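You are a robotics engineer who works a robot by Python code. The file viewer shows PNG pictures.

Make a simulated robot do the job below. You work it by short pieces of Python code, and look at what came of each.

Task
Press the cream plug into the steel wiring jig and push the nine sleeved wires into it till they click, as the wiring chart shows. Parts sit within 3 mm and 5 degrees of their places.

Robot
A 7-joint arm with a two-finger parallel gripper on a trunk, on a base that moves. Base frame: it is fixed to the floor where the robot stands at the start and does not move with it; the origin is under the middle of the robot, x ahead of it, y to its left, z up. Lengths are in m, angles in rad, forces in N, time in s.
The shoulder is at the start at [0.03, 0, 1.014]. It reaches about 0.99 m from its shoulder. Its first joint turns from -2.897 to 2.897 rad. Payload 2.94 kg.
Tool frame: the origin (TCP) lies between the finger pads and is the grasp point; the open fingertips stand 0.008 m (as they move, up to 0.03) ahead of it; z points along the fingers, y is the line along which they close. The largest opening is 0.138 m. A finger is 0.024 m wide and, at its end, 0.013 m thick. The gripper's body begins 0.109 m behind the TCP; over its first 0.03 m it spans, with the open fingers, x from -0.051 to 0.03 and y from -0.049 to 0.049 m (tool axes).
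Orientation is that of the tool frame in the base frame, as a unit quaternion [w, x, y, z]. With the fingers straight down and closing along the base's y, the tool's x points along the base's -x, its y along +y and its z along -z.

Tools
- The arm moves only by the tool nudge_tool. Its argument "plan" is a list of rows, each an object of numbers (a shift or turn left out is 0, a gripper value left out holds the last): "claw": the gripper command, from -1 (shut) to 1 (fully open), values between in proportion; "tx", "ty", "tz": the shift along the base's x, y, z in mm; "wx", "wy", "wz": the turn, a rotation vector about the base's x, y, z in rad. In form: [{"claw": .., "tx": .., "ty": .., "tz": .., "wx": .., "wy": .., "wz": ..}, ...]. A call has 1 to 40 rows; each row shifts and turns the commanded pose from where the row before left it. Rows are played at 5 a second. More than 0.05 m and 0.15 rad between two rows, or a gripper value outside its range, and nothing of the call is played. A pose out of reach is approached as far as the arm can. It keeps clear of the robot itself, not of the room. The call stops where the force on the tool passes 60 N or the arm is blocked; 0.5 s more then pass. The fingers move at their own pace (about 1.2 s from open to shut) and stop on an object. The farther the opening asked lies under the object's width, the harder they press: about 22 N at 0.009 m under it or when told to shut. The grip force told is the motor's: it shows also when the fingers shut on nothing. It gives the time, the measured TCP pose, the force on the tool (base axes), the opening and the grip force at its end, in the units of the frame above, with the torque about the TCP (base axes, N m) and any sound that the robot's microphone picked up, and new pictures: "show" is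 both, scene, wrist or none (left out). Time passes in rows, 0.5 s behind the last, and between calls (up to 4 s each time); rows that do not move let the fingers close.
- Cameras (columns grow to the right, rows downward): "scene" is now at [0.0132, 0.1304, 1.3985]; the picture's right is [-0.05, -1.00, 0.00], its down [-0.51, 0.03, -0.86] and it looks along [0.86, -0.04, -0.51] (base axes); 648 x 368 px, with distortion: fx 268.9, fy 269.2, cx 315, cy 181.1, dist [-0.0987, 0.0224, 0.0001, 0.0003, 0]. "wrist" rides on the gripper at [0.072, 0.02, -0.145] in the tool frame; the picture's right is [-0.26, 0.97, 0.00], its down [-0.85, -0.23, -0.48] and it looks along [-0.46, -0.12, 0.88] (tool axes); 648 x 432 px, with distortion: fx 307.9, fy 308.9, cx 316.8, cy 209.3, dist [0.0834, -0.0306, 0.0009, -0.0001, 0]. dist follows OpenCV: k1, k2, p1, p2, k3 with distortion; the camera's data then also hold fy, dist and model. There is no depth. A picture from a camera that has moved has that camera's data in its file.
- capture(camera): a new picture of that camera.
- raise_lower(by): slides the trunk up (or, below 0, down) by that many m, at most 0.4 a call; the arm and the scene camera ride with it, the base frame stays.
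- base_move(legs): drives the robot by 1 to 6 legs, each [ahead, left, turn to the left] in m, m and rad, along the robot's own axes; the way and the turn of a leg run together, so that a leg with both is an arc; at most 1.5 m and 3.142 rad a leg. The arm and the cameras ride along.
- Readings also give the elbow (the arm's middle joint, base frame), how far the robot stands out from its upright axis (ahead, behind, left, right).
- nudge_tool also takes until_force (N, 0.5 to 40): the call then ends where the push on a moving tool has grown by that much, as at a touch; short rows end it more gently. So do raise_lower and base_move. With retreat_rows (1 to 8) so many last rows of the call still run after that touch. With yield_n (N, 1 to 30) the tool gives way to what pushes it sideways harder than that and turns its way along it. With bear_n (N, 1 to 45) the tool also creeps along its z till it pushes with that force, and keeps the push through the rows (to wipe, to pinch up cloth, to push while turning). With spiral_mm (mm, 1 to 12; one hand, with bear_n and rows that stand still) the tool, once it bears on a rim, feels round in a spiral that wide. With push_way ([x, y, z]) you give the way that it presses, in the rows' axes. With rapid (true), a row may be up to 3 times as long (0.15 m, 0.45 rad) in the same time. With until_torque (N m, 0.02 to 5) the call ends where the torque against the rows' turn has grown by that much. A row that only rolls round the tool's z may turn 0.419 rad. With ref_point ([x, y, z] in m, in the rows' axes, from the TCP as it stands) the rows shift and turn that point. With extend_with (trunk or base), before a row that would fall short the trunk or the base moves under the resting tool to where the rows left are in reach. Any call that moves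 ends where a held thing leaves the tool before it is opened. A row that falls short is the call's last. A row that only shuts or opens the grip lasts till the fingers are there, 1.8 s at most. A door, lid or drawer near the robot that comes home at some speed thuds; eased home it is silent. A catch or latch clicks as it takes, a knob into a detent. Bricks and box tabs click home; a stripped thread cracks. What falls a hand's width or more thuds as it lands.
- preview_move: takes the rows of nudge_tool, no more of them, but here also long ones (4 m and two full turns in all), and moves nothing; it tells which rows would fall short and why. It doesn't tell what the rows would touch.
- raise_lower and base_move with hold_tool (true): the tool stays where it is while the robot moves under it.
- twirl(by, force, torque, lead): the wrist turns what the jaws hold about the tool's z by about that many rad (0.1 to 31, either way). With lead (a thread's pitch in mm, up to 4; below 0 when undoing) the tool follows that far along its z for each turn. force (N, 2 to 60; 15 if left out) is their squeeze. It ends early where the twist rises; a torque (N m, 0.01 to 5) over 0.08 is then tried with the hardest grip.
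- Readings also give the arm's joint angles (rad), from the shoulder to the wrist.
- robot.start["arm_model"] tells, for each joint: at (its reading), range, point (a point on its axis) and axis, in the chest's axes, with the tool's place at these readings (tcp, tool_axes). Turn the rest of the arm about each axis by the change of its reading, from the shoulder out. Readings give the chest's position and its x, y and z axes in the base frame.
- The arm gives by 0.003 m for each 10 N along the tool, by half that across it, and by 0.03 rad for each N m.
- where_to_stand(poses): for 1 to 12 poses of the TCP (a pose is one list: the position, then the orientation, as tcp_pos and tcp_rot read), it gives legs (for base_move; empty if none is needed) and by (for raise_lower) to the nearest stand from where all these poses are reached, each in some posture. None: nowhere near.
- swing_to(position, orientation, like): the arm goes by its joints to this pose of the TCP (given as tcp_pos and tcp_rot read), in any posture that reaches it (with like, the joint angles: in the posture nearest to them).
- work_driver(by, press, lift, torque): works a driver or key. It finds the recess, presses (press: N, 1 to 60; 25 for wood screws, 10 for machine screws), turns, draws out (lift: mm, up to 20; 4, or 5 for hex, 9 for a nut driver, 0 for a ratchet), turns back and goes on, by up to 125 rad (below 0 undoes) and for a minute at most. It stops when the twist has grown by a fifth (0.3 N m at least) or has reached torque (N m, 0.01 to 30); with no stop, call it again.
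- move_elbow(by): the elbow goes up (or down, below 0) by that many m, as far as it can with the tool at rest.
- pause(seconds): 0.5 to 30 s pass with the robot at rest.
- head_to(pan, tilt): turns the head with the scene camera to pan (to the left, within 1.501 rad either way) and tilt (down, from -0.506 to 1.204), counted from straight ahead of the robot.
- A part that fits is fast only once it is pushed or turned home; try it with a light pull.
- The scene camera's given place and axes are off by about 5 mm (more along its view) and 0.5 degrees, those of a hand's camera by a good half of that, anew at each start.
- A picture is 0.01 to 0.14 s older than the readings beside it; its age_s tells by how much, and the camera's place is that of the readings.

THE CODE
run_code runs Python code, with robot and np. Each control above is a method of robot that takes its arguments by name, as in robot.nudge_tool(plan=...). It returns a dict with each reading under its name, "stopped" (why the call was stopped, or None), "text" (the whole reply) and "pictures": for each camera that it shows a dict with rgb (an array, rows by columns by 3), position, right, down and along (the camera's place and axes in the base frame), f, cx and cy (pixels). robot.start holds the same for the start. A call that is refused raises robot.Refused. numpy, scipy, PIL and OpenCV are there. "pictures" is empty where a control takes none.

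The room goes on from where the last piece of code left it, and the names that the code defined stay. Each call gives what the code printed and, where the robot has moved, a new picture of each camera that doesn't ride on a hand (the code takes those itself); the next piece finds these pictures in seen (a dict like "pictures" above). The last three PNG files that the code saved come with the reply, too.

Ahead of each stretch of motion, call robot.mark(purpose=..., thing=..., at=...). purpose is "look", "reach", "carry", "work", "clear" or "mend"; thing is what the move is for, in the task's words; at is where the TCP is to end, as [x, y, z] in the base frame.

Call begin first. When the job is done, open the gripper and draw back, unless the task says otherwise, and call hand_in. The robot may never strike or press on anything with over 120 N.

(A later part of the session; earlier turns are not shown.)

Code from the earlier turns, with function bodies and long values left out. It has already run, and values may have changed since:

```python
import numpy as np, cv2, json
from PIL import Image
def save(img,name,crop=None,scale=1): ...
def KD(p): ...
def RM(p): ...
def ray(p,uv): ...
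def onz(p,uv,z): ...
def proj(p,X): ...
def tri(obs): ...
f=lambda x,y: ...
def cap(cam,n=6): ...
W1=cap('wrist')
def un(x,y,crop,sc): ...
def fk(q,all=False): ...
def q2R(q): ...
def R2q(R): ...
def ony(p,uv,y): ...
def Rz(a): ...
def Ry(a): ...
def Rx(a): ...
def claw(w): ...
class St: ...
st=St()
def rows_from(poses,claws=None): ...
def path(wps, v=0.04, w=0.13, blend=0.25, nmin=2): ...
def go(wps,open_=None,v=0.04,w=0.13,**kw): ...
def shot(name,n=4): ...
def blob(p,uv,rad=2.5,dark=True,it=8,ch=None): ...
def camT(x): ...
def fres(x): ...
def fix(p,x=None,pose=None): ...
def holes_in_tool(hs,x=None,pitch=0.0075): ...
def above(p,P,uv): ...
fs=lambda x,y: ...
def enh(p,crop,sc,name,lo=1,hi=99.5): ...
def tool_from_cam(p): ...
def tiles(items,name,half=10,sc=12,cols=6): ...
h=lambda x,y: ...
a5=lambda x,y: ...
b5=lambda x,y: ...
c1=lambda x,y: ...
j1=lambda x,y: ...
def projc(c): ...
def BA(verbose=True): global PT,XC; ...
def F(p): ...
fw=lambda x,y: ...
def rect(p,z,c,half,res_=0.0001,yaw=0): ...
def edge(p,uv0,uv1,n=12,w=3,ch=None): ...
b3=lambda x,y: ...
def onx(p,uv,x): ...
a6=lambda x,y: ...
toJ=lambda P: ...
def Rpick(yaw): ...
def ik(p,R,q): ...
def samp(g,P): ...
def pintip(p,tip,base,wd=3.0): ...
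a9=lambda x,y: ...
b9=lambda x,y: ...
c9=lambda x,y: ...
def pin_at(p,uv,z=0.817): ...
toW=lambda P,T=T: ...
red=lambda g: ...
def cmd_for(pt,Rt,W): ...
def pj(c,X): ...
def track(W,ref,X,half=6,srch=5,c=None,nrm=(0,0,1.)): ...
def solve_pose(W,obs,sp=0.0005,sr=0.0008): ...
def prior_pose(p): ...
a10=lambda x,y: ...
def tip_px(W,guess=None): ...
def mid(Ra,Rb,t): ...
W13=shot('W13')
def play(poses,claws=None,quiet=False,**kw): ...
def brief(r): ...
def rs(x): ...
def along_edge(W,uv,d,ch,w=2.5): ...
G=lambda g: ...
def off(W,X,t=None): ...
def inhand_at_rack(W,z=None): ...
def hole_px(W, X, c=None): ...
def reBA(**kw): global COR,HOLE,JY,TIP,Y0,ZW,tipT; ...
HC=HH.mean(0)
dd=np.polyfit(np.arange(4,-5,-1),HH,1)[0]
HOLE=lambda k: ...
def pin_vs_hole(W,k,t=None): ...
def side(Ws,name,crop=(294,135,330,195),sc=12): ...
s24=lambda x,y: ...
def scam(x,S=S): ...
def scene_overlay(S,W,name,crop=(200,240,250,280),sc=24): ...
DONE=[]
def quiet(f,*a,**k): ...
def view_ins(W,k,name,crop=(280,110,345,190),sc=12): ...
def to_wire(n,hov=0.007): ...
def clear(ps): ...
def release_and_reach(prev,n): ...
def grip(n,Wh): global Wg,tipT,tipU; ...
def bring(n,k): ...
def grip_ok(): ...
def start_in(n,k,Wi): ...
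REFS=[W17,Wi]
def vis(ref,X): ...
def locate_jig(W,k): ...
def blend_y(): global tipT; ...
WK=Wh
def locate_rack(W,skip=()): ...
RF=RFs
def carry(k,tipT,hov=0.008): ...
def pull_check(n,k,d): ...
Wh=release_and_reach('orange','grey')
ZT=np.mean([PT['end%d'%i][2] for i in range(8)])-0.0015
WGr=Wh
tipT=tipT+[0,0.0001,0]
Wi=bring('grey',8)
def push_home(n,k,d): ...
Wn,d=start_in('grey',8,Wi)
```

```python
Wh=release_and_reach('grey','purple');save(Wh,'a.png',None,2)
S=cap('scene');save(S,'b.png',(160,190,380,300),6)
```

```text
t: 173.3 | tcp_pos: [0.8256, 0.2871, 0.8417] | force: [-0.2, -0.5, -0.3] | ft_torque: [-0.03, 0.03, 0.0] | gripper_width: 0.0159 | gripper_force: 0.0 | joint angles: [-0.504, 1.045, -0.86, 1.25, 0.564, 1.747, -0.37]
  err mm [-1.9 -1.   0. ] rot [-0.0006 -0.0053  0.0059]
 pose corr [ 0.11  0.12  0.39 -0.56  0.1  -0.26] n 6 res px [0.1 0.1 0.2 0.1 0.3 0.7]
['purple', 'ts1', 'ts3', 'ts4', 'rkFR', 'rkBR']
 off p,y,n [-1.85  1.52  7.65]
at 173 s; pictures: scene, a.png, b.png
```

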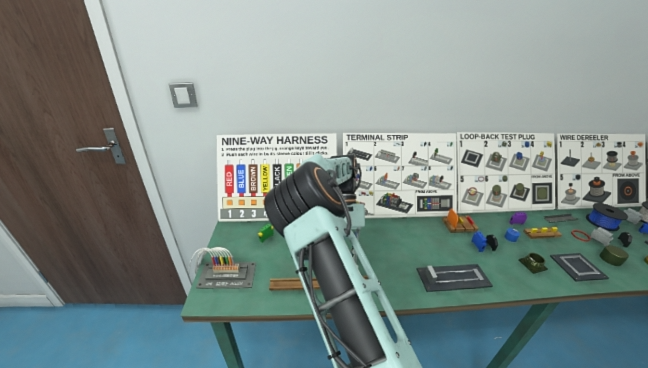

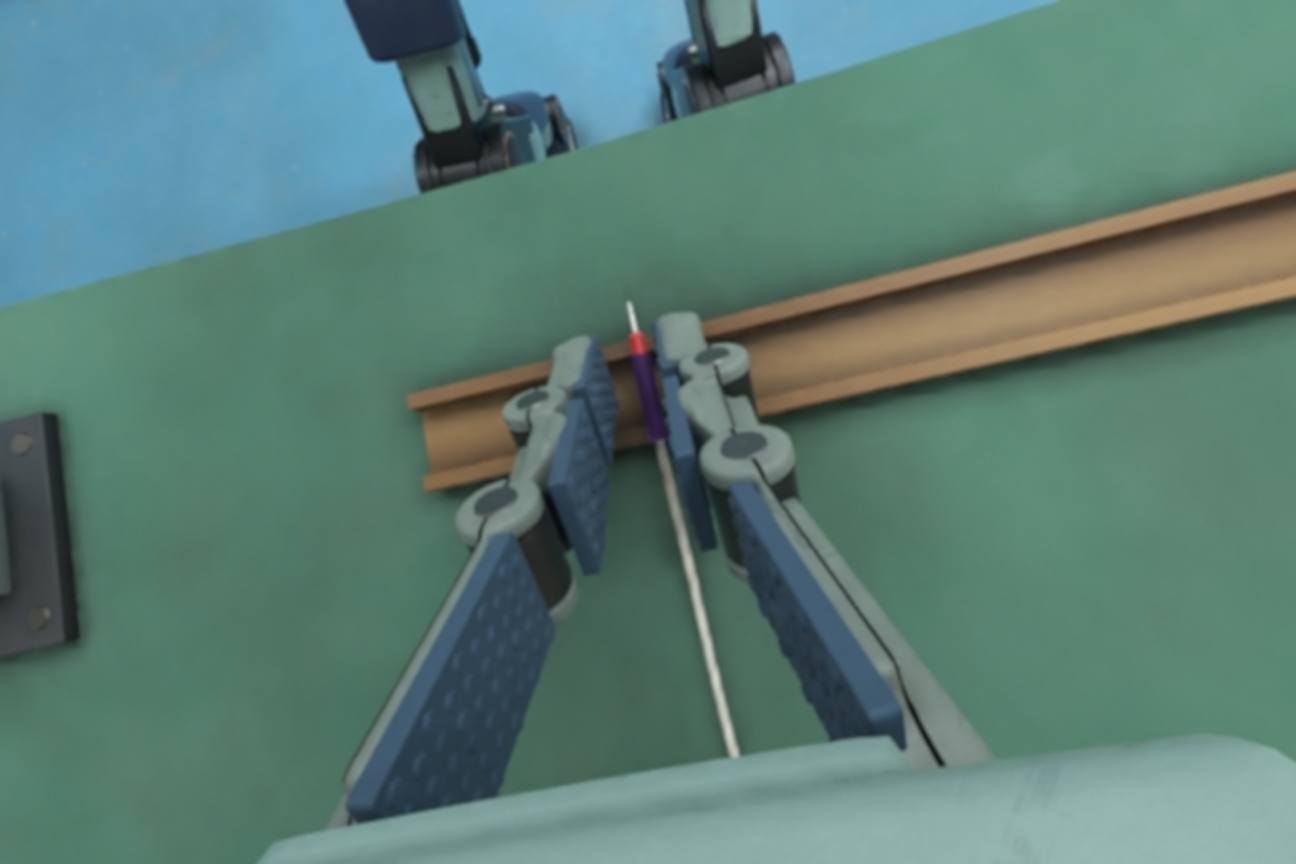

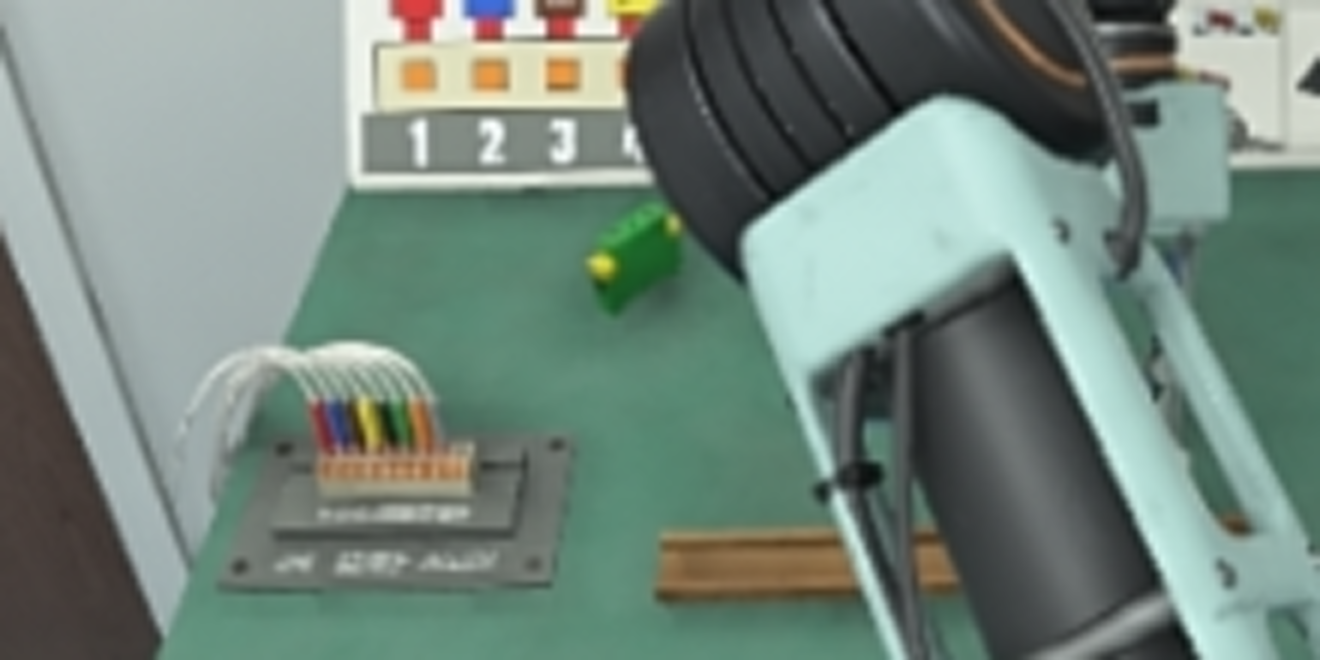

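```python
for n in ['ts1','ts2','ts3','ts4','rkFR','rkBR']: RF[n]=[Wh]
grip('purple',Wh)
assert grip_ok()
tipT=tipT+[0,0.0001,0];blend_y()
st.p=0.5*(st.p+Wg['pose'][0])
Wi=bring('purple',9)
```

```text
t: 174.7 | tcp_pos: [0.8289, 0.2891, 0.8329] | force: [0.6, 0.1, -0.9] | mean force: [0.01, 0.08, -0.03] | ft_torque: [0.03, 0.01, -0.02] | gripper_width: 0.0062 | gripper_force: 21.4 | joint angles: [-0.494, 1.065, -0.85, 1.236, 0.572, 1.751, -0.356]
  err mm [-0.7 -0.2 -0.9] rot [-0.0013 -0.0025  0.0034]
 pose corr [-1.04 -0.06  0.43 -0.21  0.02 -0.1 ] n 3 res px [0.1 0.1 0.2]
['ts4', 'rkFR', 'rkBR']
 off p,y,n [-0.48 -1.35 -0.52]
 tip px [308.98 145.25] off p,y,n [-0.58 -0.01 -0.53] by parallax n -0.03
21 every row is in reach
t: 179.4 | tcp_pos: [0.8767, 0.5581, 0.8752] | force: [0.3, 0.1, -1.1] | ft_torque: [0.02, 0.01, 0.0] | gripper_width: 0.0062 | gripper_force: 21.3 | joint angles: [-0.438, 0.7, -0.374, 1.78, 1.422, 1.215, -2.363]
  err mm [ 1.6  0.1 -2.5] rot [ 0.0115 -0.0058  0.0063]
 pose corr [-0.48  0.07  0.29 -0.2   0.04 -0.02] n 14 res px [0.  0.  0.1 0.  0.1 0.1 0.1 0.  0.1 0.1 0.1 0.3 0.1 0.1]
['d1', 'd2', 'd5', 'd7', 'd9', 'lW', 'lR', 'lE', 'lA', 'lS', 'lY', 'scrBR', 'scrFR', 'plBR']
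 pin-hole (away,left,up) mm [ 1.63 -0.92  6.92] axis [ 0.005  0.012 -1.   ]
at 179 s; pictures: scene, a.png, c.png, b.png
```

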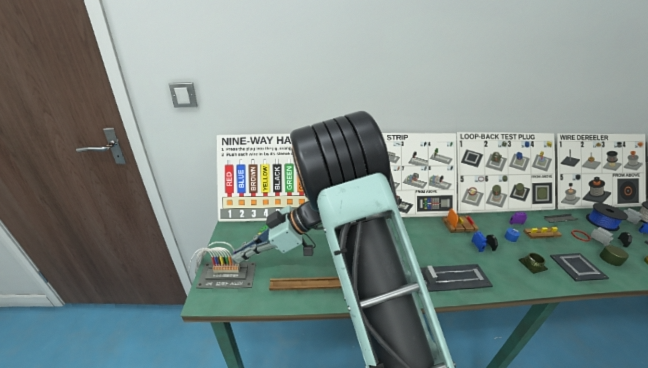

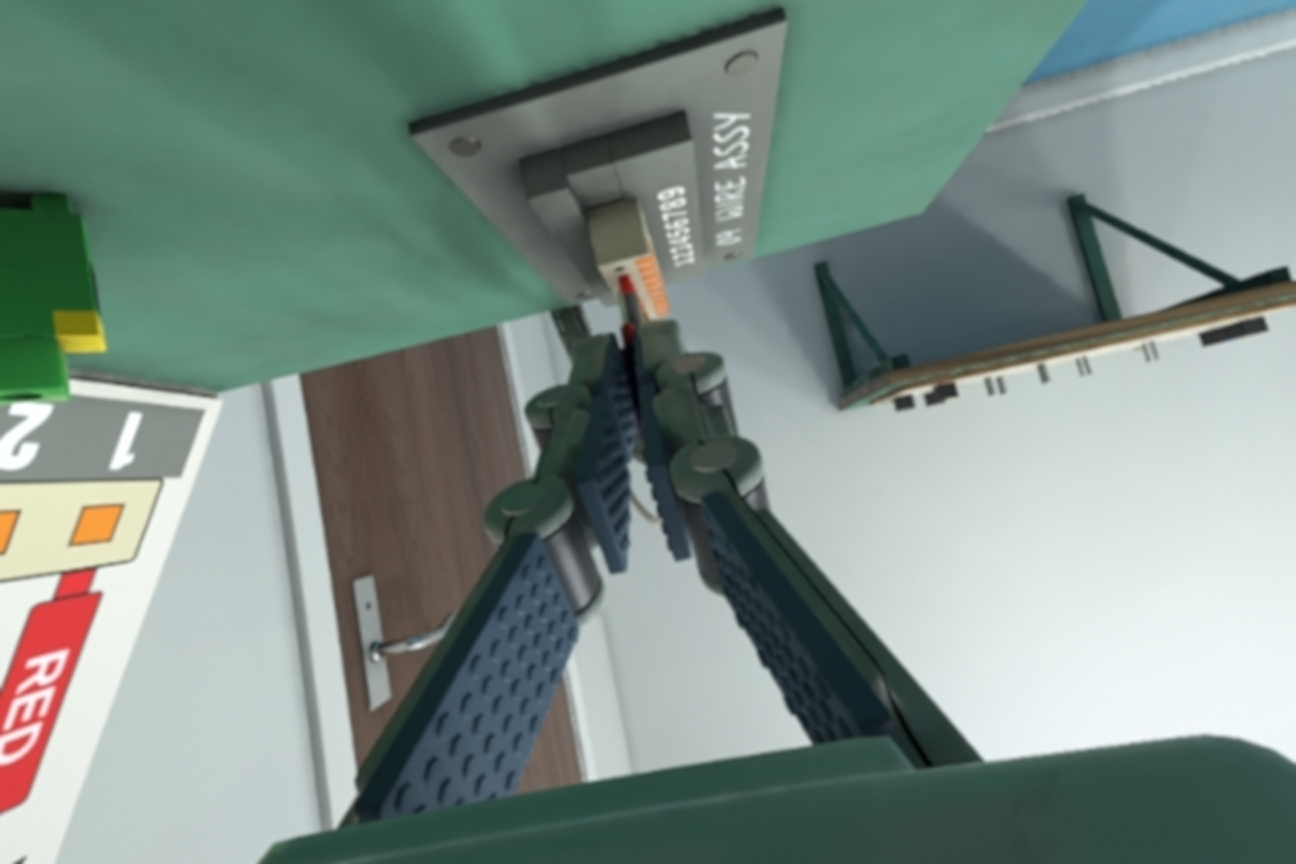

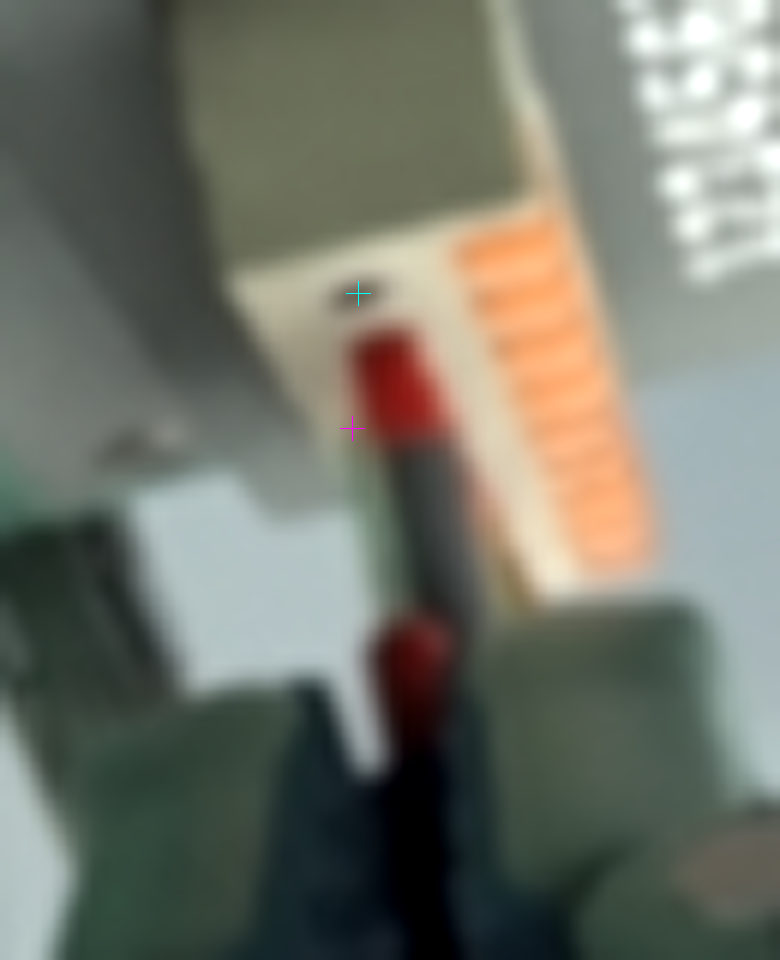

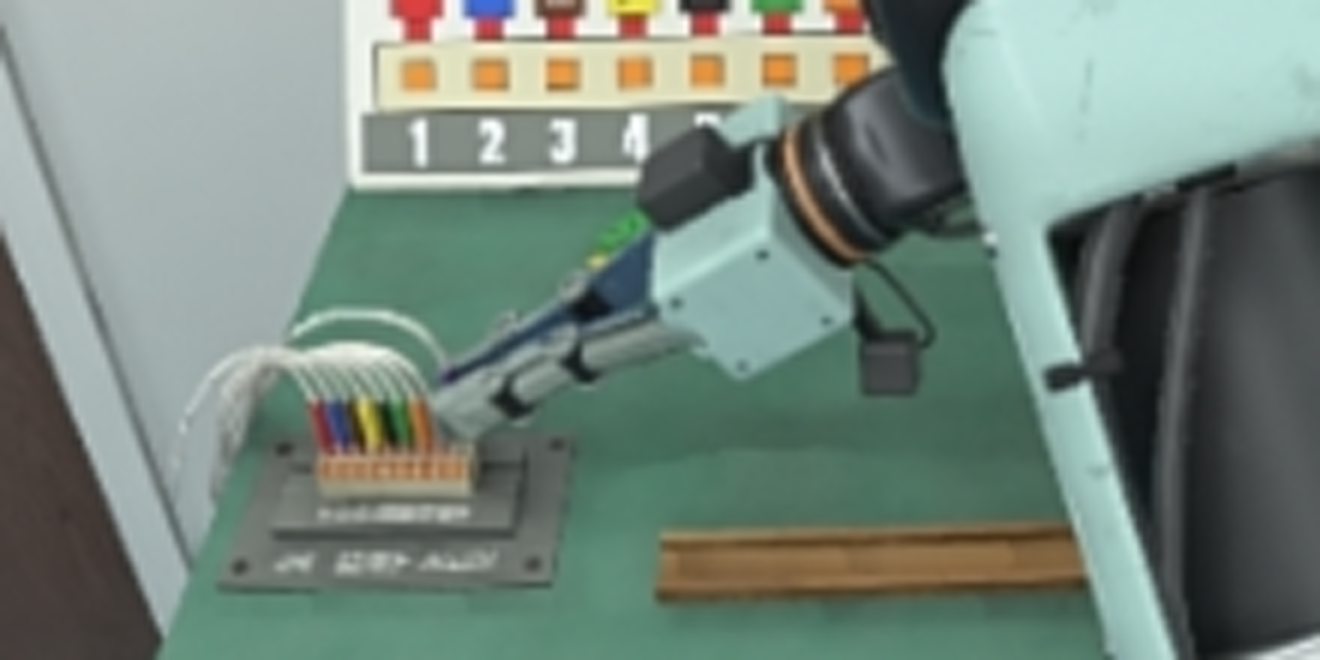

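```python
Wn,d=start_in('purple',9,Wi)
if d[2]<-0.0018: push_home('purple',9,d)
```

```text
pin-hole (away,left,up) mm [-0.53  0.63  1.88] axis [ 0.003  0.01  -1.   ]
t: 181.3 | tcp_pos: [0.8756, 0.558, 0.8661] | force: [0.8, -0.1, 3.6] | ft_torque: [0.07, 0.0, -0.02] | gripper_width: 0.0062 | gripper_force: 21.0 | joint angles: [-0.433, 0.716, -0.365, 1.787, 1.436, 1.206, -2.386]
  err mm [ 1.7 -0.6 -0. ] rot [ 0.0108 -0.0077  0.0038]
 pin-hole (away,left,up) mm [-0.28  0.3  -3.12] axis [ 0.005  0.012 -1.   ]
t: 183.2 | tcp_pos: [0.8747, 0.5569, 0.8586] | force: [1.1, 0.0, 6.9] | ft_torque: [0.09, 0.01, 0.01] | gripper_width: 0.0062 | gripper_force: 21.1 | joint angles: [-0.426, 0.733, -0.356, 1.787, 1.449, 1.204, -2.409] | heard: snap
  err mm [ 0.8 -1.7  2.5] rot [ 0.0166 -0.006   0.0094]
 pin-hole (away,left,up) mm [ -0.25   0.13 -11.06] axis [ 0.006  0.017 -1.   ]
t: 184.1 | tcp_pos: [0.8748, 0.5572, 0.8588] | force: [0.5, 0.5, -1.3] | mean force: [0.91, 0.55, -0.81] | ft_torque: [0.0, -0.02, -0.01] | gripper_width: 0.0062 | gripper_force: 20.6 | joint angles: [-0.429, 0.728, -0.358, 1.787, 1.442, 1.199, -2.398]
  err mm [ 0.9 -1.4 -2.2] rot [ 0.0084 -0.0051  0.005 ]
 pin-hole (away,left,up) mm [ -0.28  -0.01 -10.98] axis [ 0.004  0.009 -1.   ]
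NOT CONFIRMED
at 184 s; pictures: scene, a.png, b.png
```

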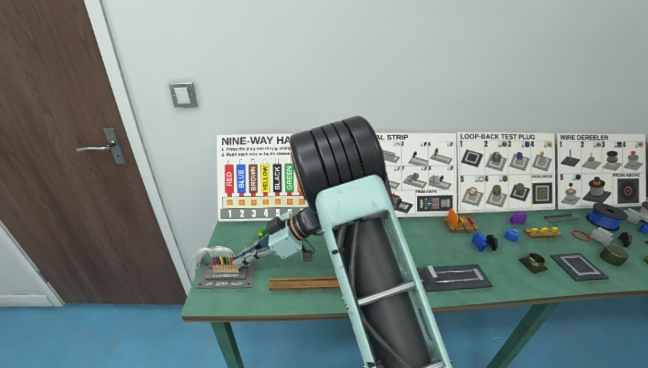

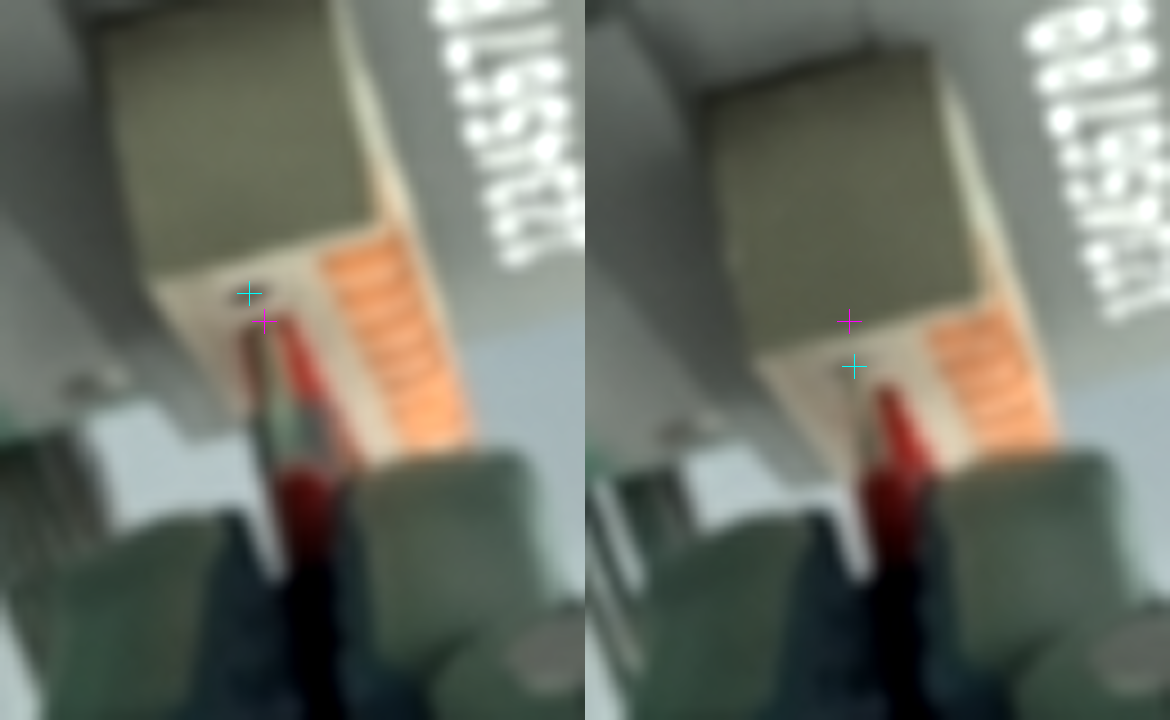

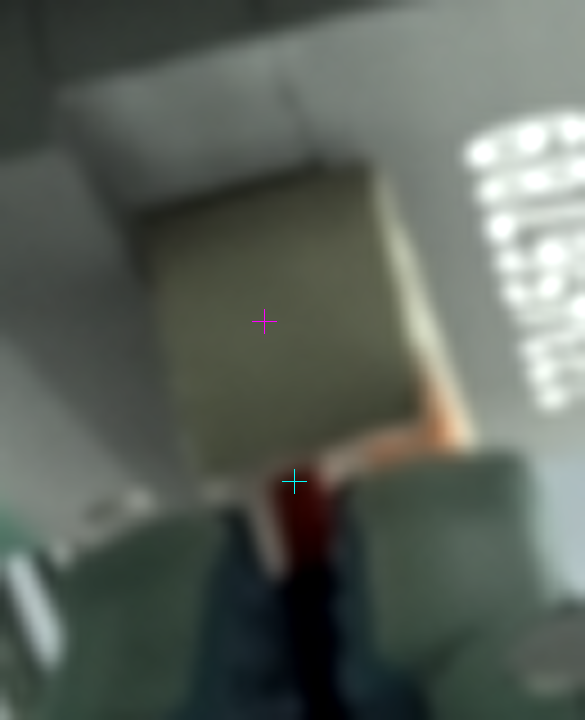

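```python
p=st.p+[0,0,0.001]
r=play([(p,st.R)]*3);W=shot('x');quiet(locate_jig,W,9);d=pin_vs_hole(W,9)
assert d[2]<-0.0107 and r['mean force'][2]<-1.2
DONE.append('purple')
end=np.array([0.80,0.47,0.96])
robot.mark(purpose='clear',thing='purple sleeved wire',at=end.tolist())
play([(st.p,st.R)],[claw(0.016)],quiet=True)
ps=path([(st.p-st.R[:,2]*0.05,st.R),(end,Rz(-0.45)@st.R)],v=0.03)
print(robot.preview_move(plan=rows_from(ps))['text'])
r=play(ps,[None,None]+[claw(0.08)]*(len(ps)-2))
Wf=shot('final');save(Wf,'a.png',None,2)
S=cap('scene');save(S,'b.png',(180,130,345,295),7)
u=pj(F(Wf),HC+[0,0,0.012])[0].astype(int);print(u)
x0,y0=max(0,u[0]-70),max(0,u[1]-55)
Image.fromarray(enh(Wf,(x0,y0,x0+140,y0+110),9,None)[::-1,::-1]).save('c.png')
```

```text
t: 184.8 | tcp_pos: [0.875, 0.5576, 0.8595] | force: [-0.7, 0.1, -4.4] | mean force: [-0.42, 0.01, -5.1] | ft_torque: [-0.1, -0.01, -0.01] | gripper_width: 0.0062 | gripper_force: 21.3 | joint angles: [-0.435, 0.724, -0.36, 1.785, 1.435, 1.194, -2.388]
  err mm [ 1.1 -1.  -2.5] rot [ 0.0002 -0.0004  0.0058]
 pin-hole (away,left,up) mm [ -0.29  -0.07 -10.9 ] axis [ 0.001  0.001 -1.   ]
every row is in reach
t: 188.1 | tcp_pos: [0.8012, 0.4693, 0.9594] | force: [0.0, -0.4, 0.4] | ft_torque: [-0.03, -0.01, 0.03] | gripper_width: 0.0802 | gripper_force: 0.1 | joint angles: [-0.461, 0.147, -0.463, 2.339, 1.517, 0.887, -2.302]
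  err mm [ 1.2 -0.7 -0.6] rot [ 0.0016 -0.009   0.0063]
[317 114]
at 188 s; pictures: scene, a.png, b.png, c.png
```

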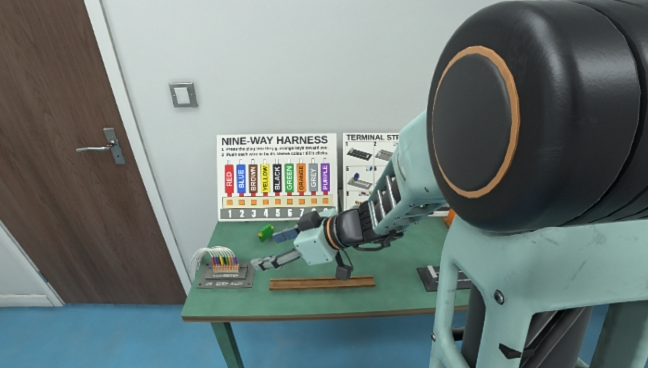

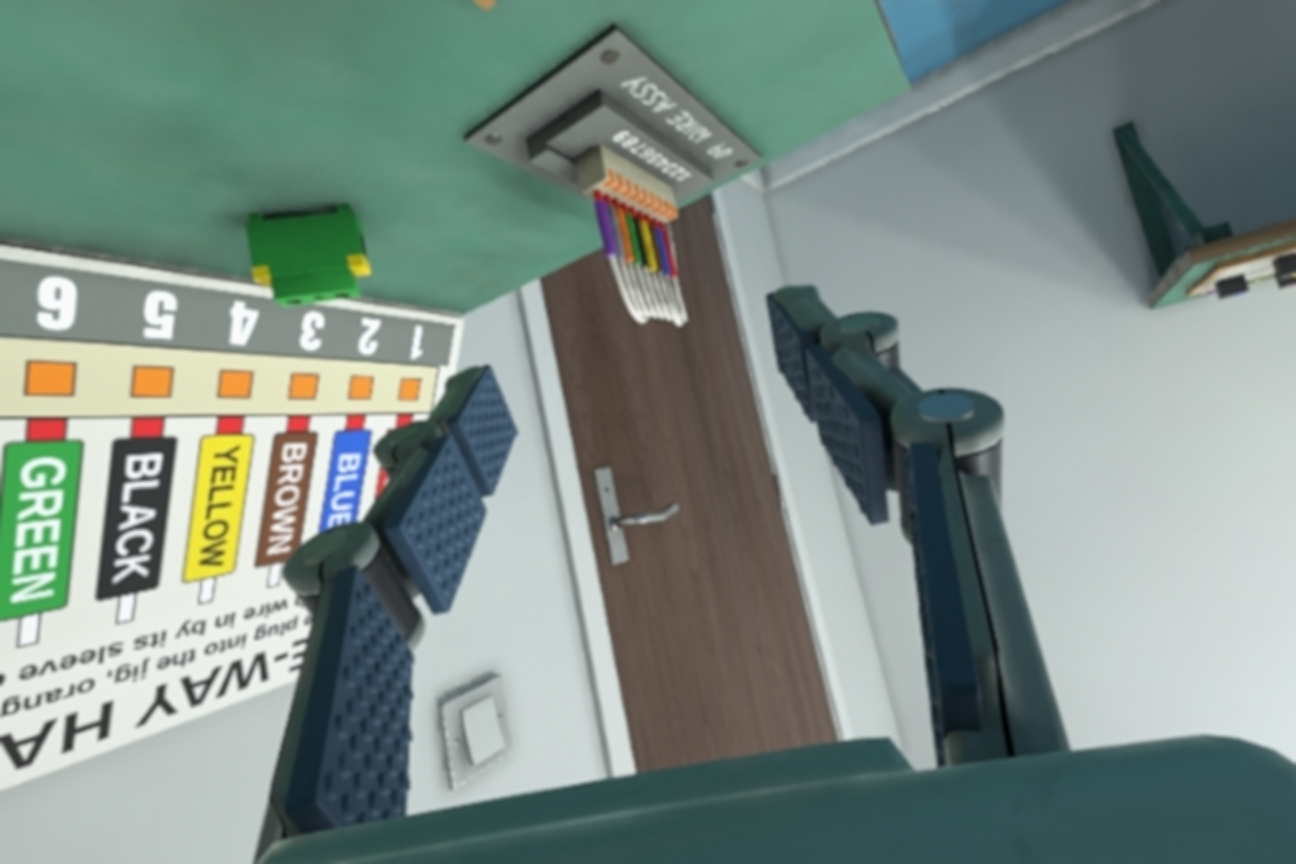

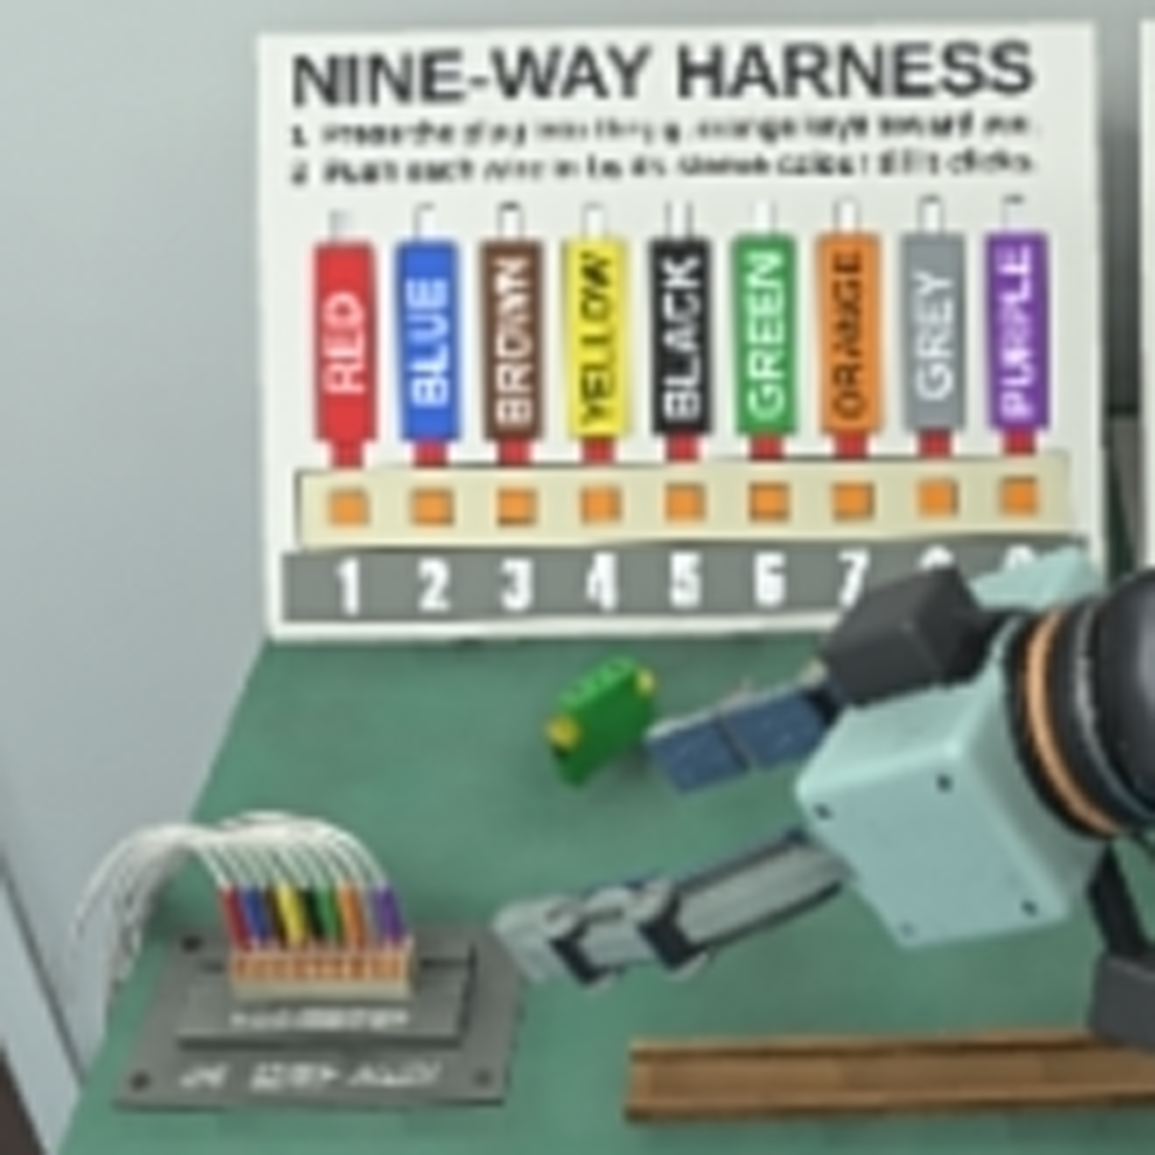

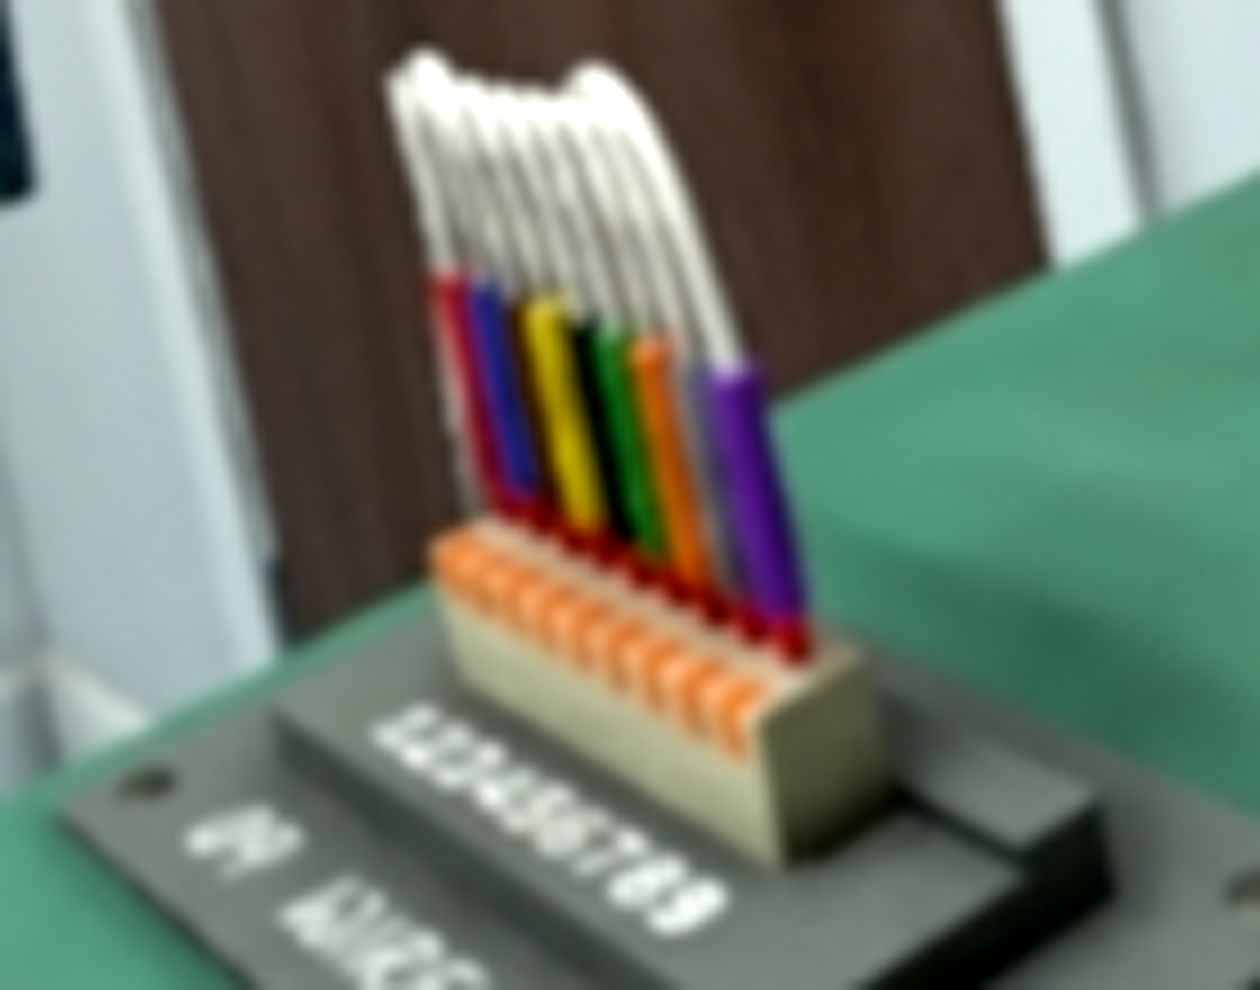

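```python
obs=[]
for n in ['d1','d2','d5','d7','d9','lW','lR','lE','lA','lS','lY']:
    uu,sc=track(Wf,W13,PT[n],6,5)
    if uu is not None and sc>0.8: obs.append((PT[n],uu,0.25))
solve_pose(Wf,obs);c=F(Wf)
e=dd/np.linalg.norm(dd);A,Z=np.meshgrid(np.arange(450,-451,-1)*1e-4,np.arange(450,-251,-1)*1e-4)
P=HC+A[...,None]*e+Z[...,None]*np.array([0,0,1.])
im=np.clip(samp(Wf['rgbf'],pj(c,P.reshape(-1,3)).reshape(A.shape+(2,))[::5,::5]),0,255).astype(np.uint8)
im=cv2.resize(im,None,fx=7,fy=7,interpolation=cv2.INTER_CUBIC)
for z in (0,0.0329):
    y=int(((0.045-z)/5e-4+0.5)*7);cv2.line(im,(0,y),(im.shape[1],y),(0,255,255),1)
Image.fromarray(im).save('a.png')
```

```text
pose corr [ 0.14  0.16  0.53  0.28 -0.11 -0.04] n 11 res px [0.1 0.1 0.1 0.1 0.1 0.1 0.1 0.1 0.1 0.1 0. ]
at 188 s; pictures: a.png
```

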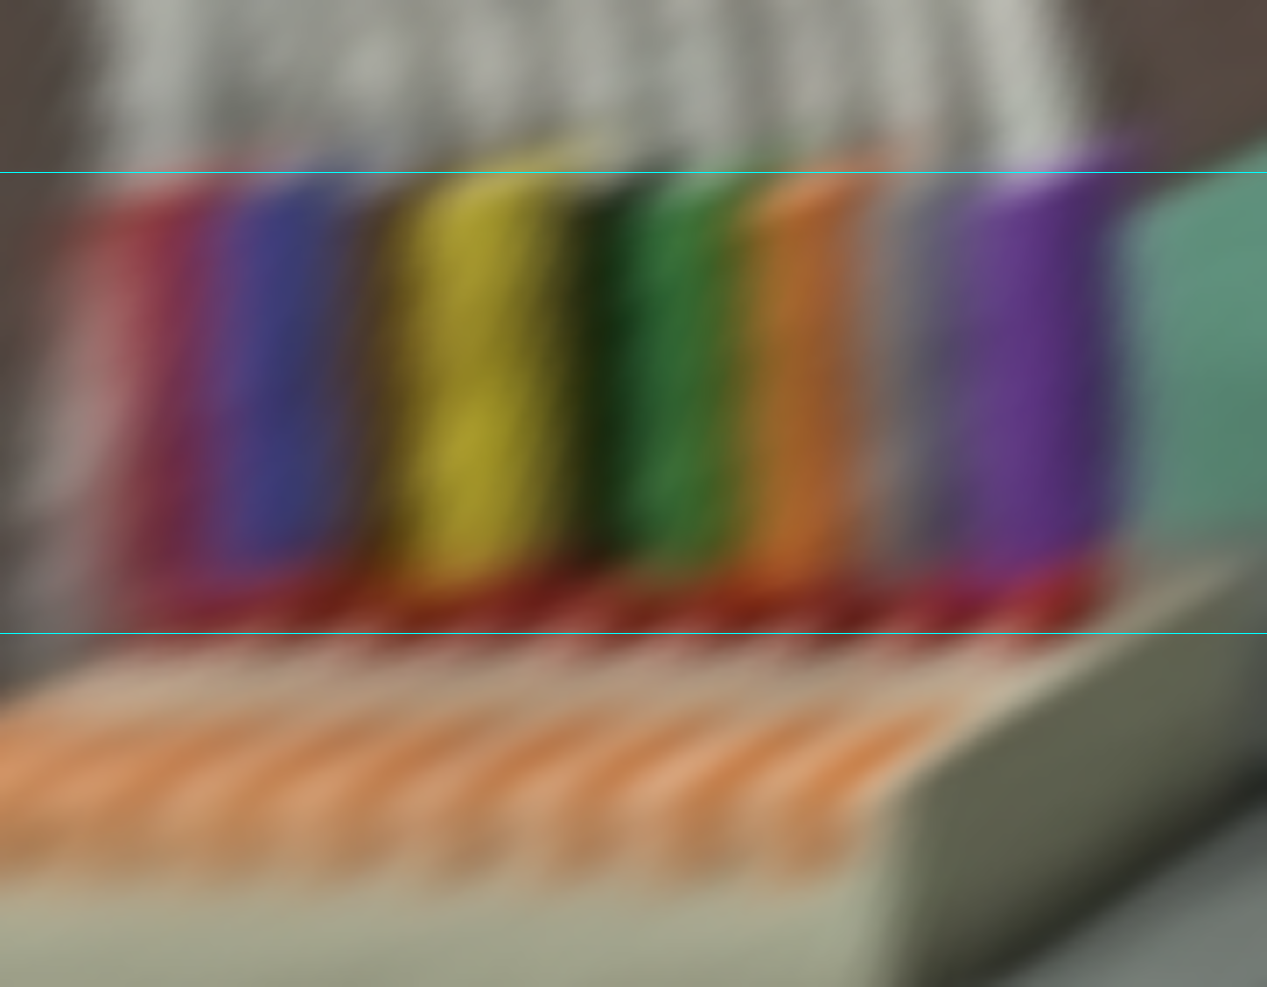

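Request:
hand_in()

```text
Handed in.
```

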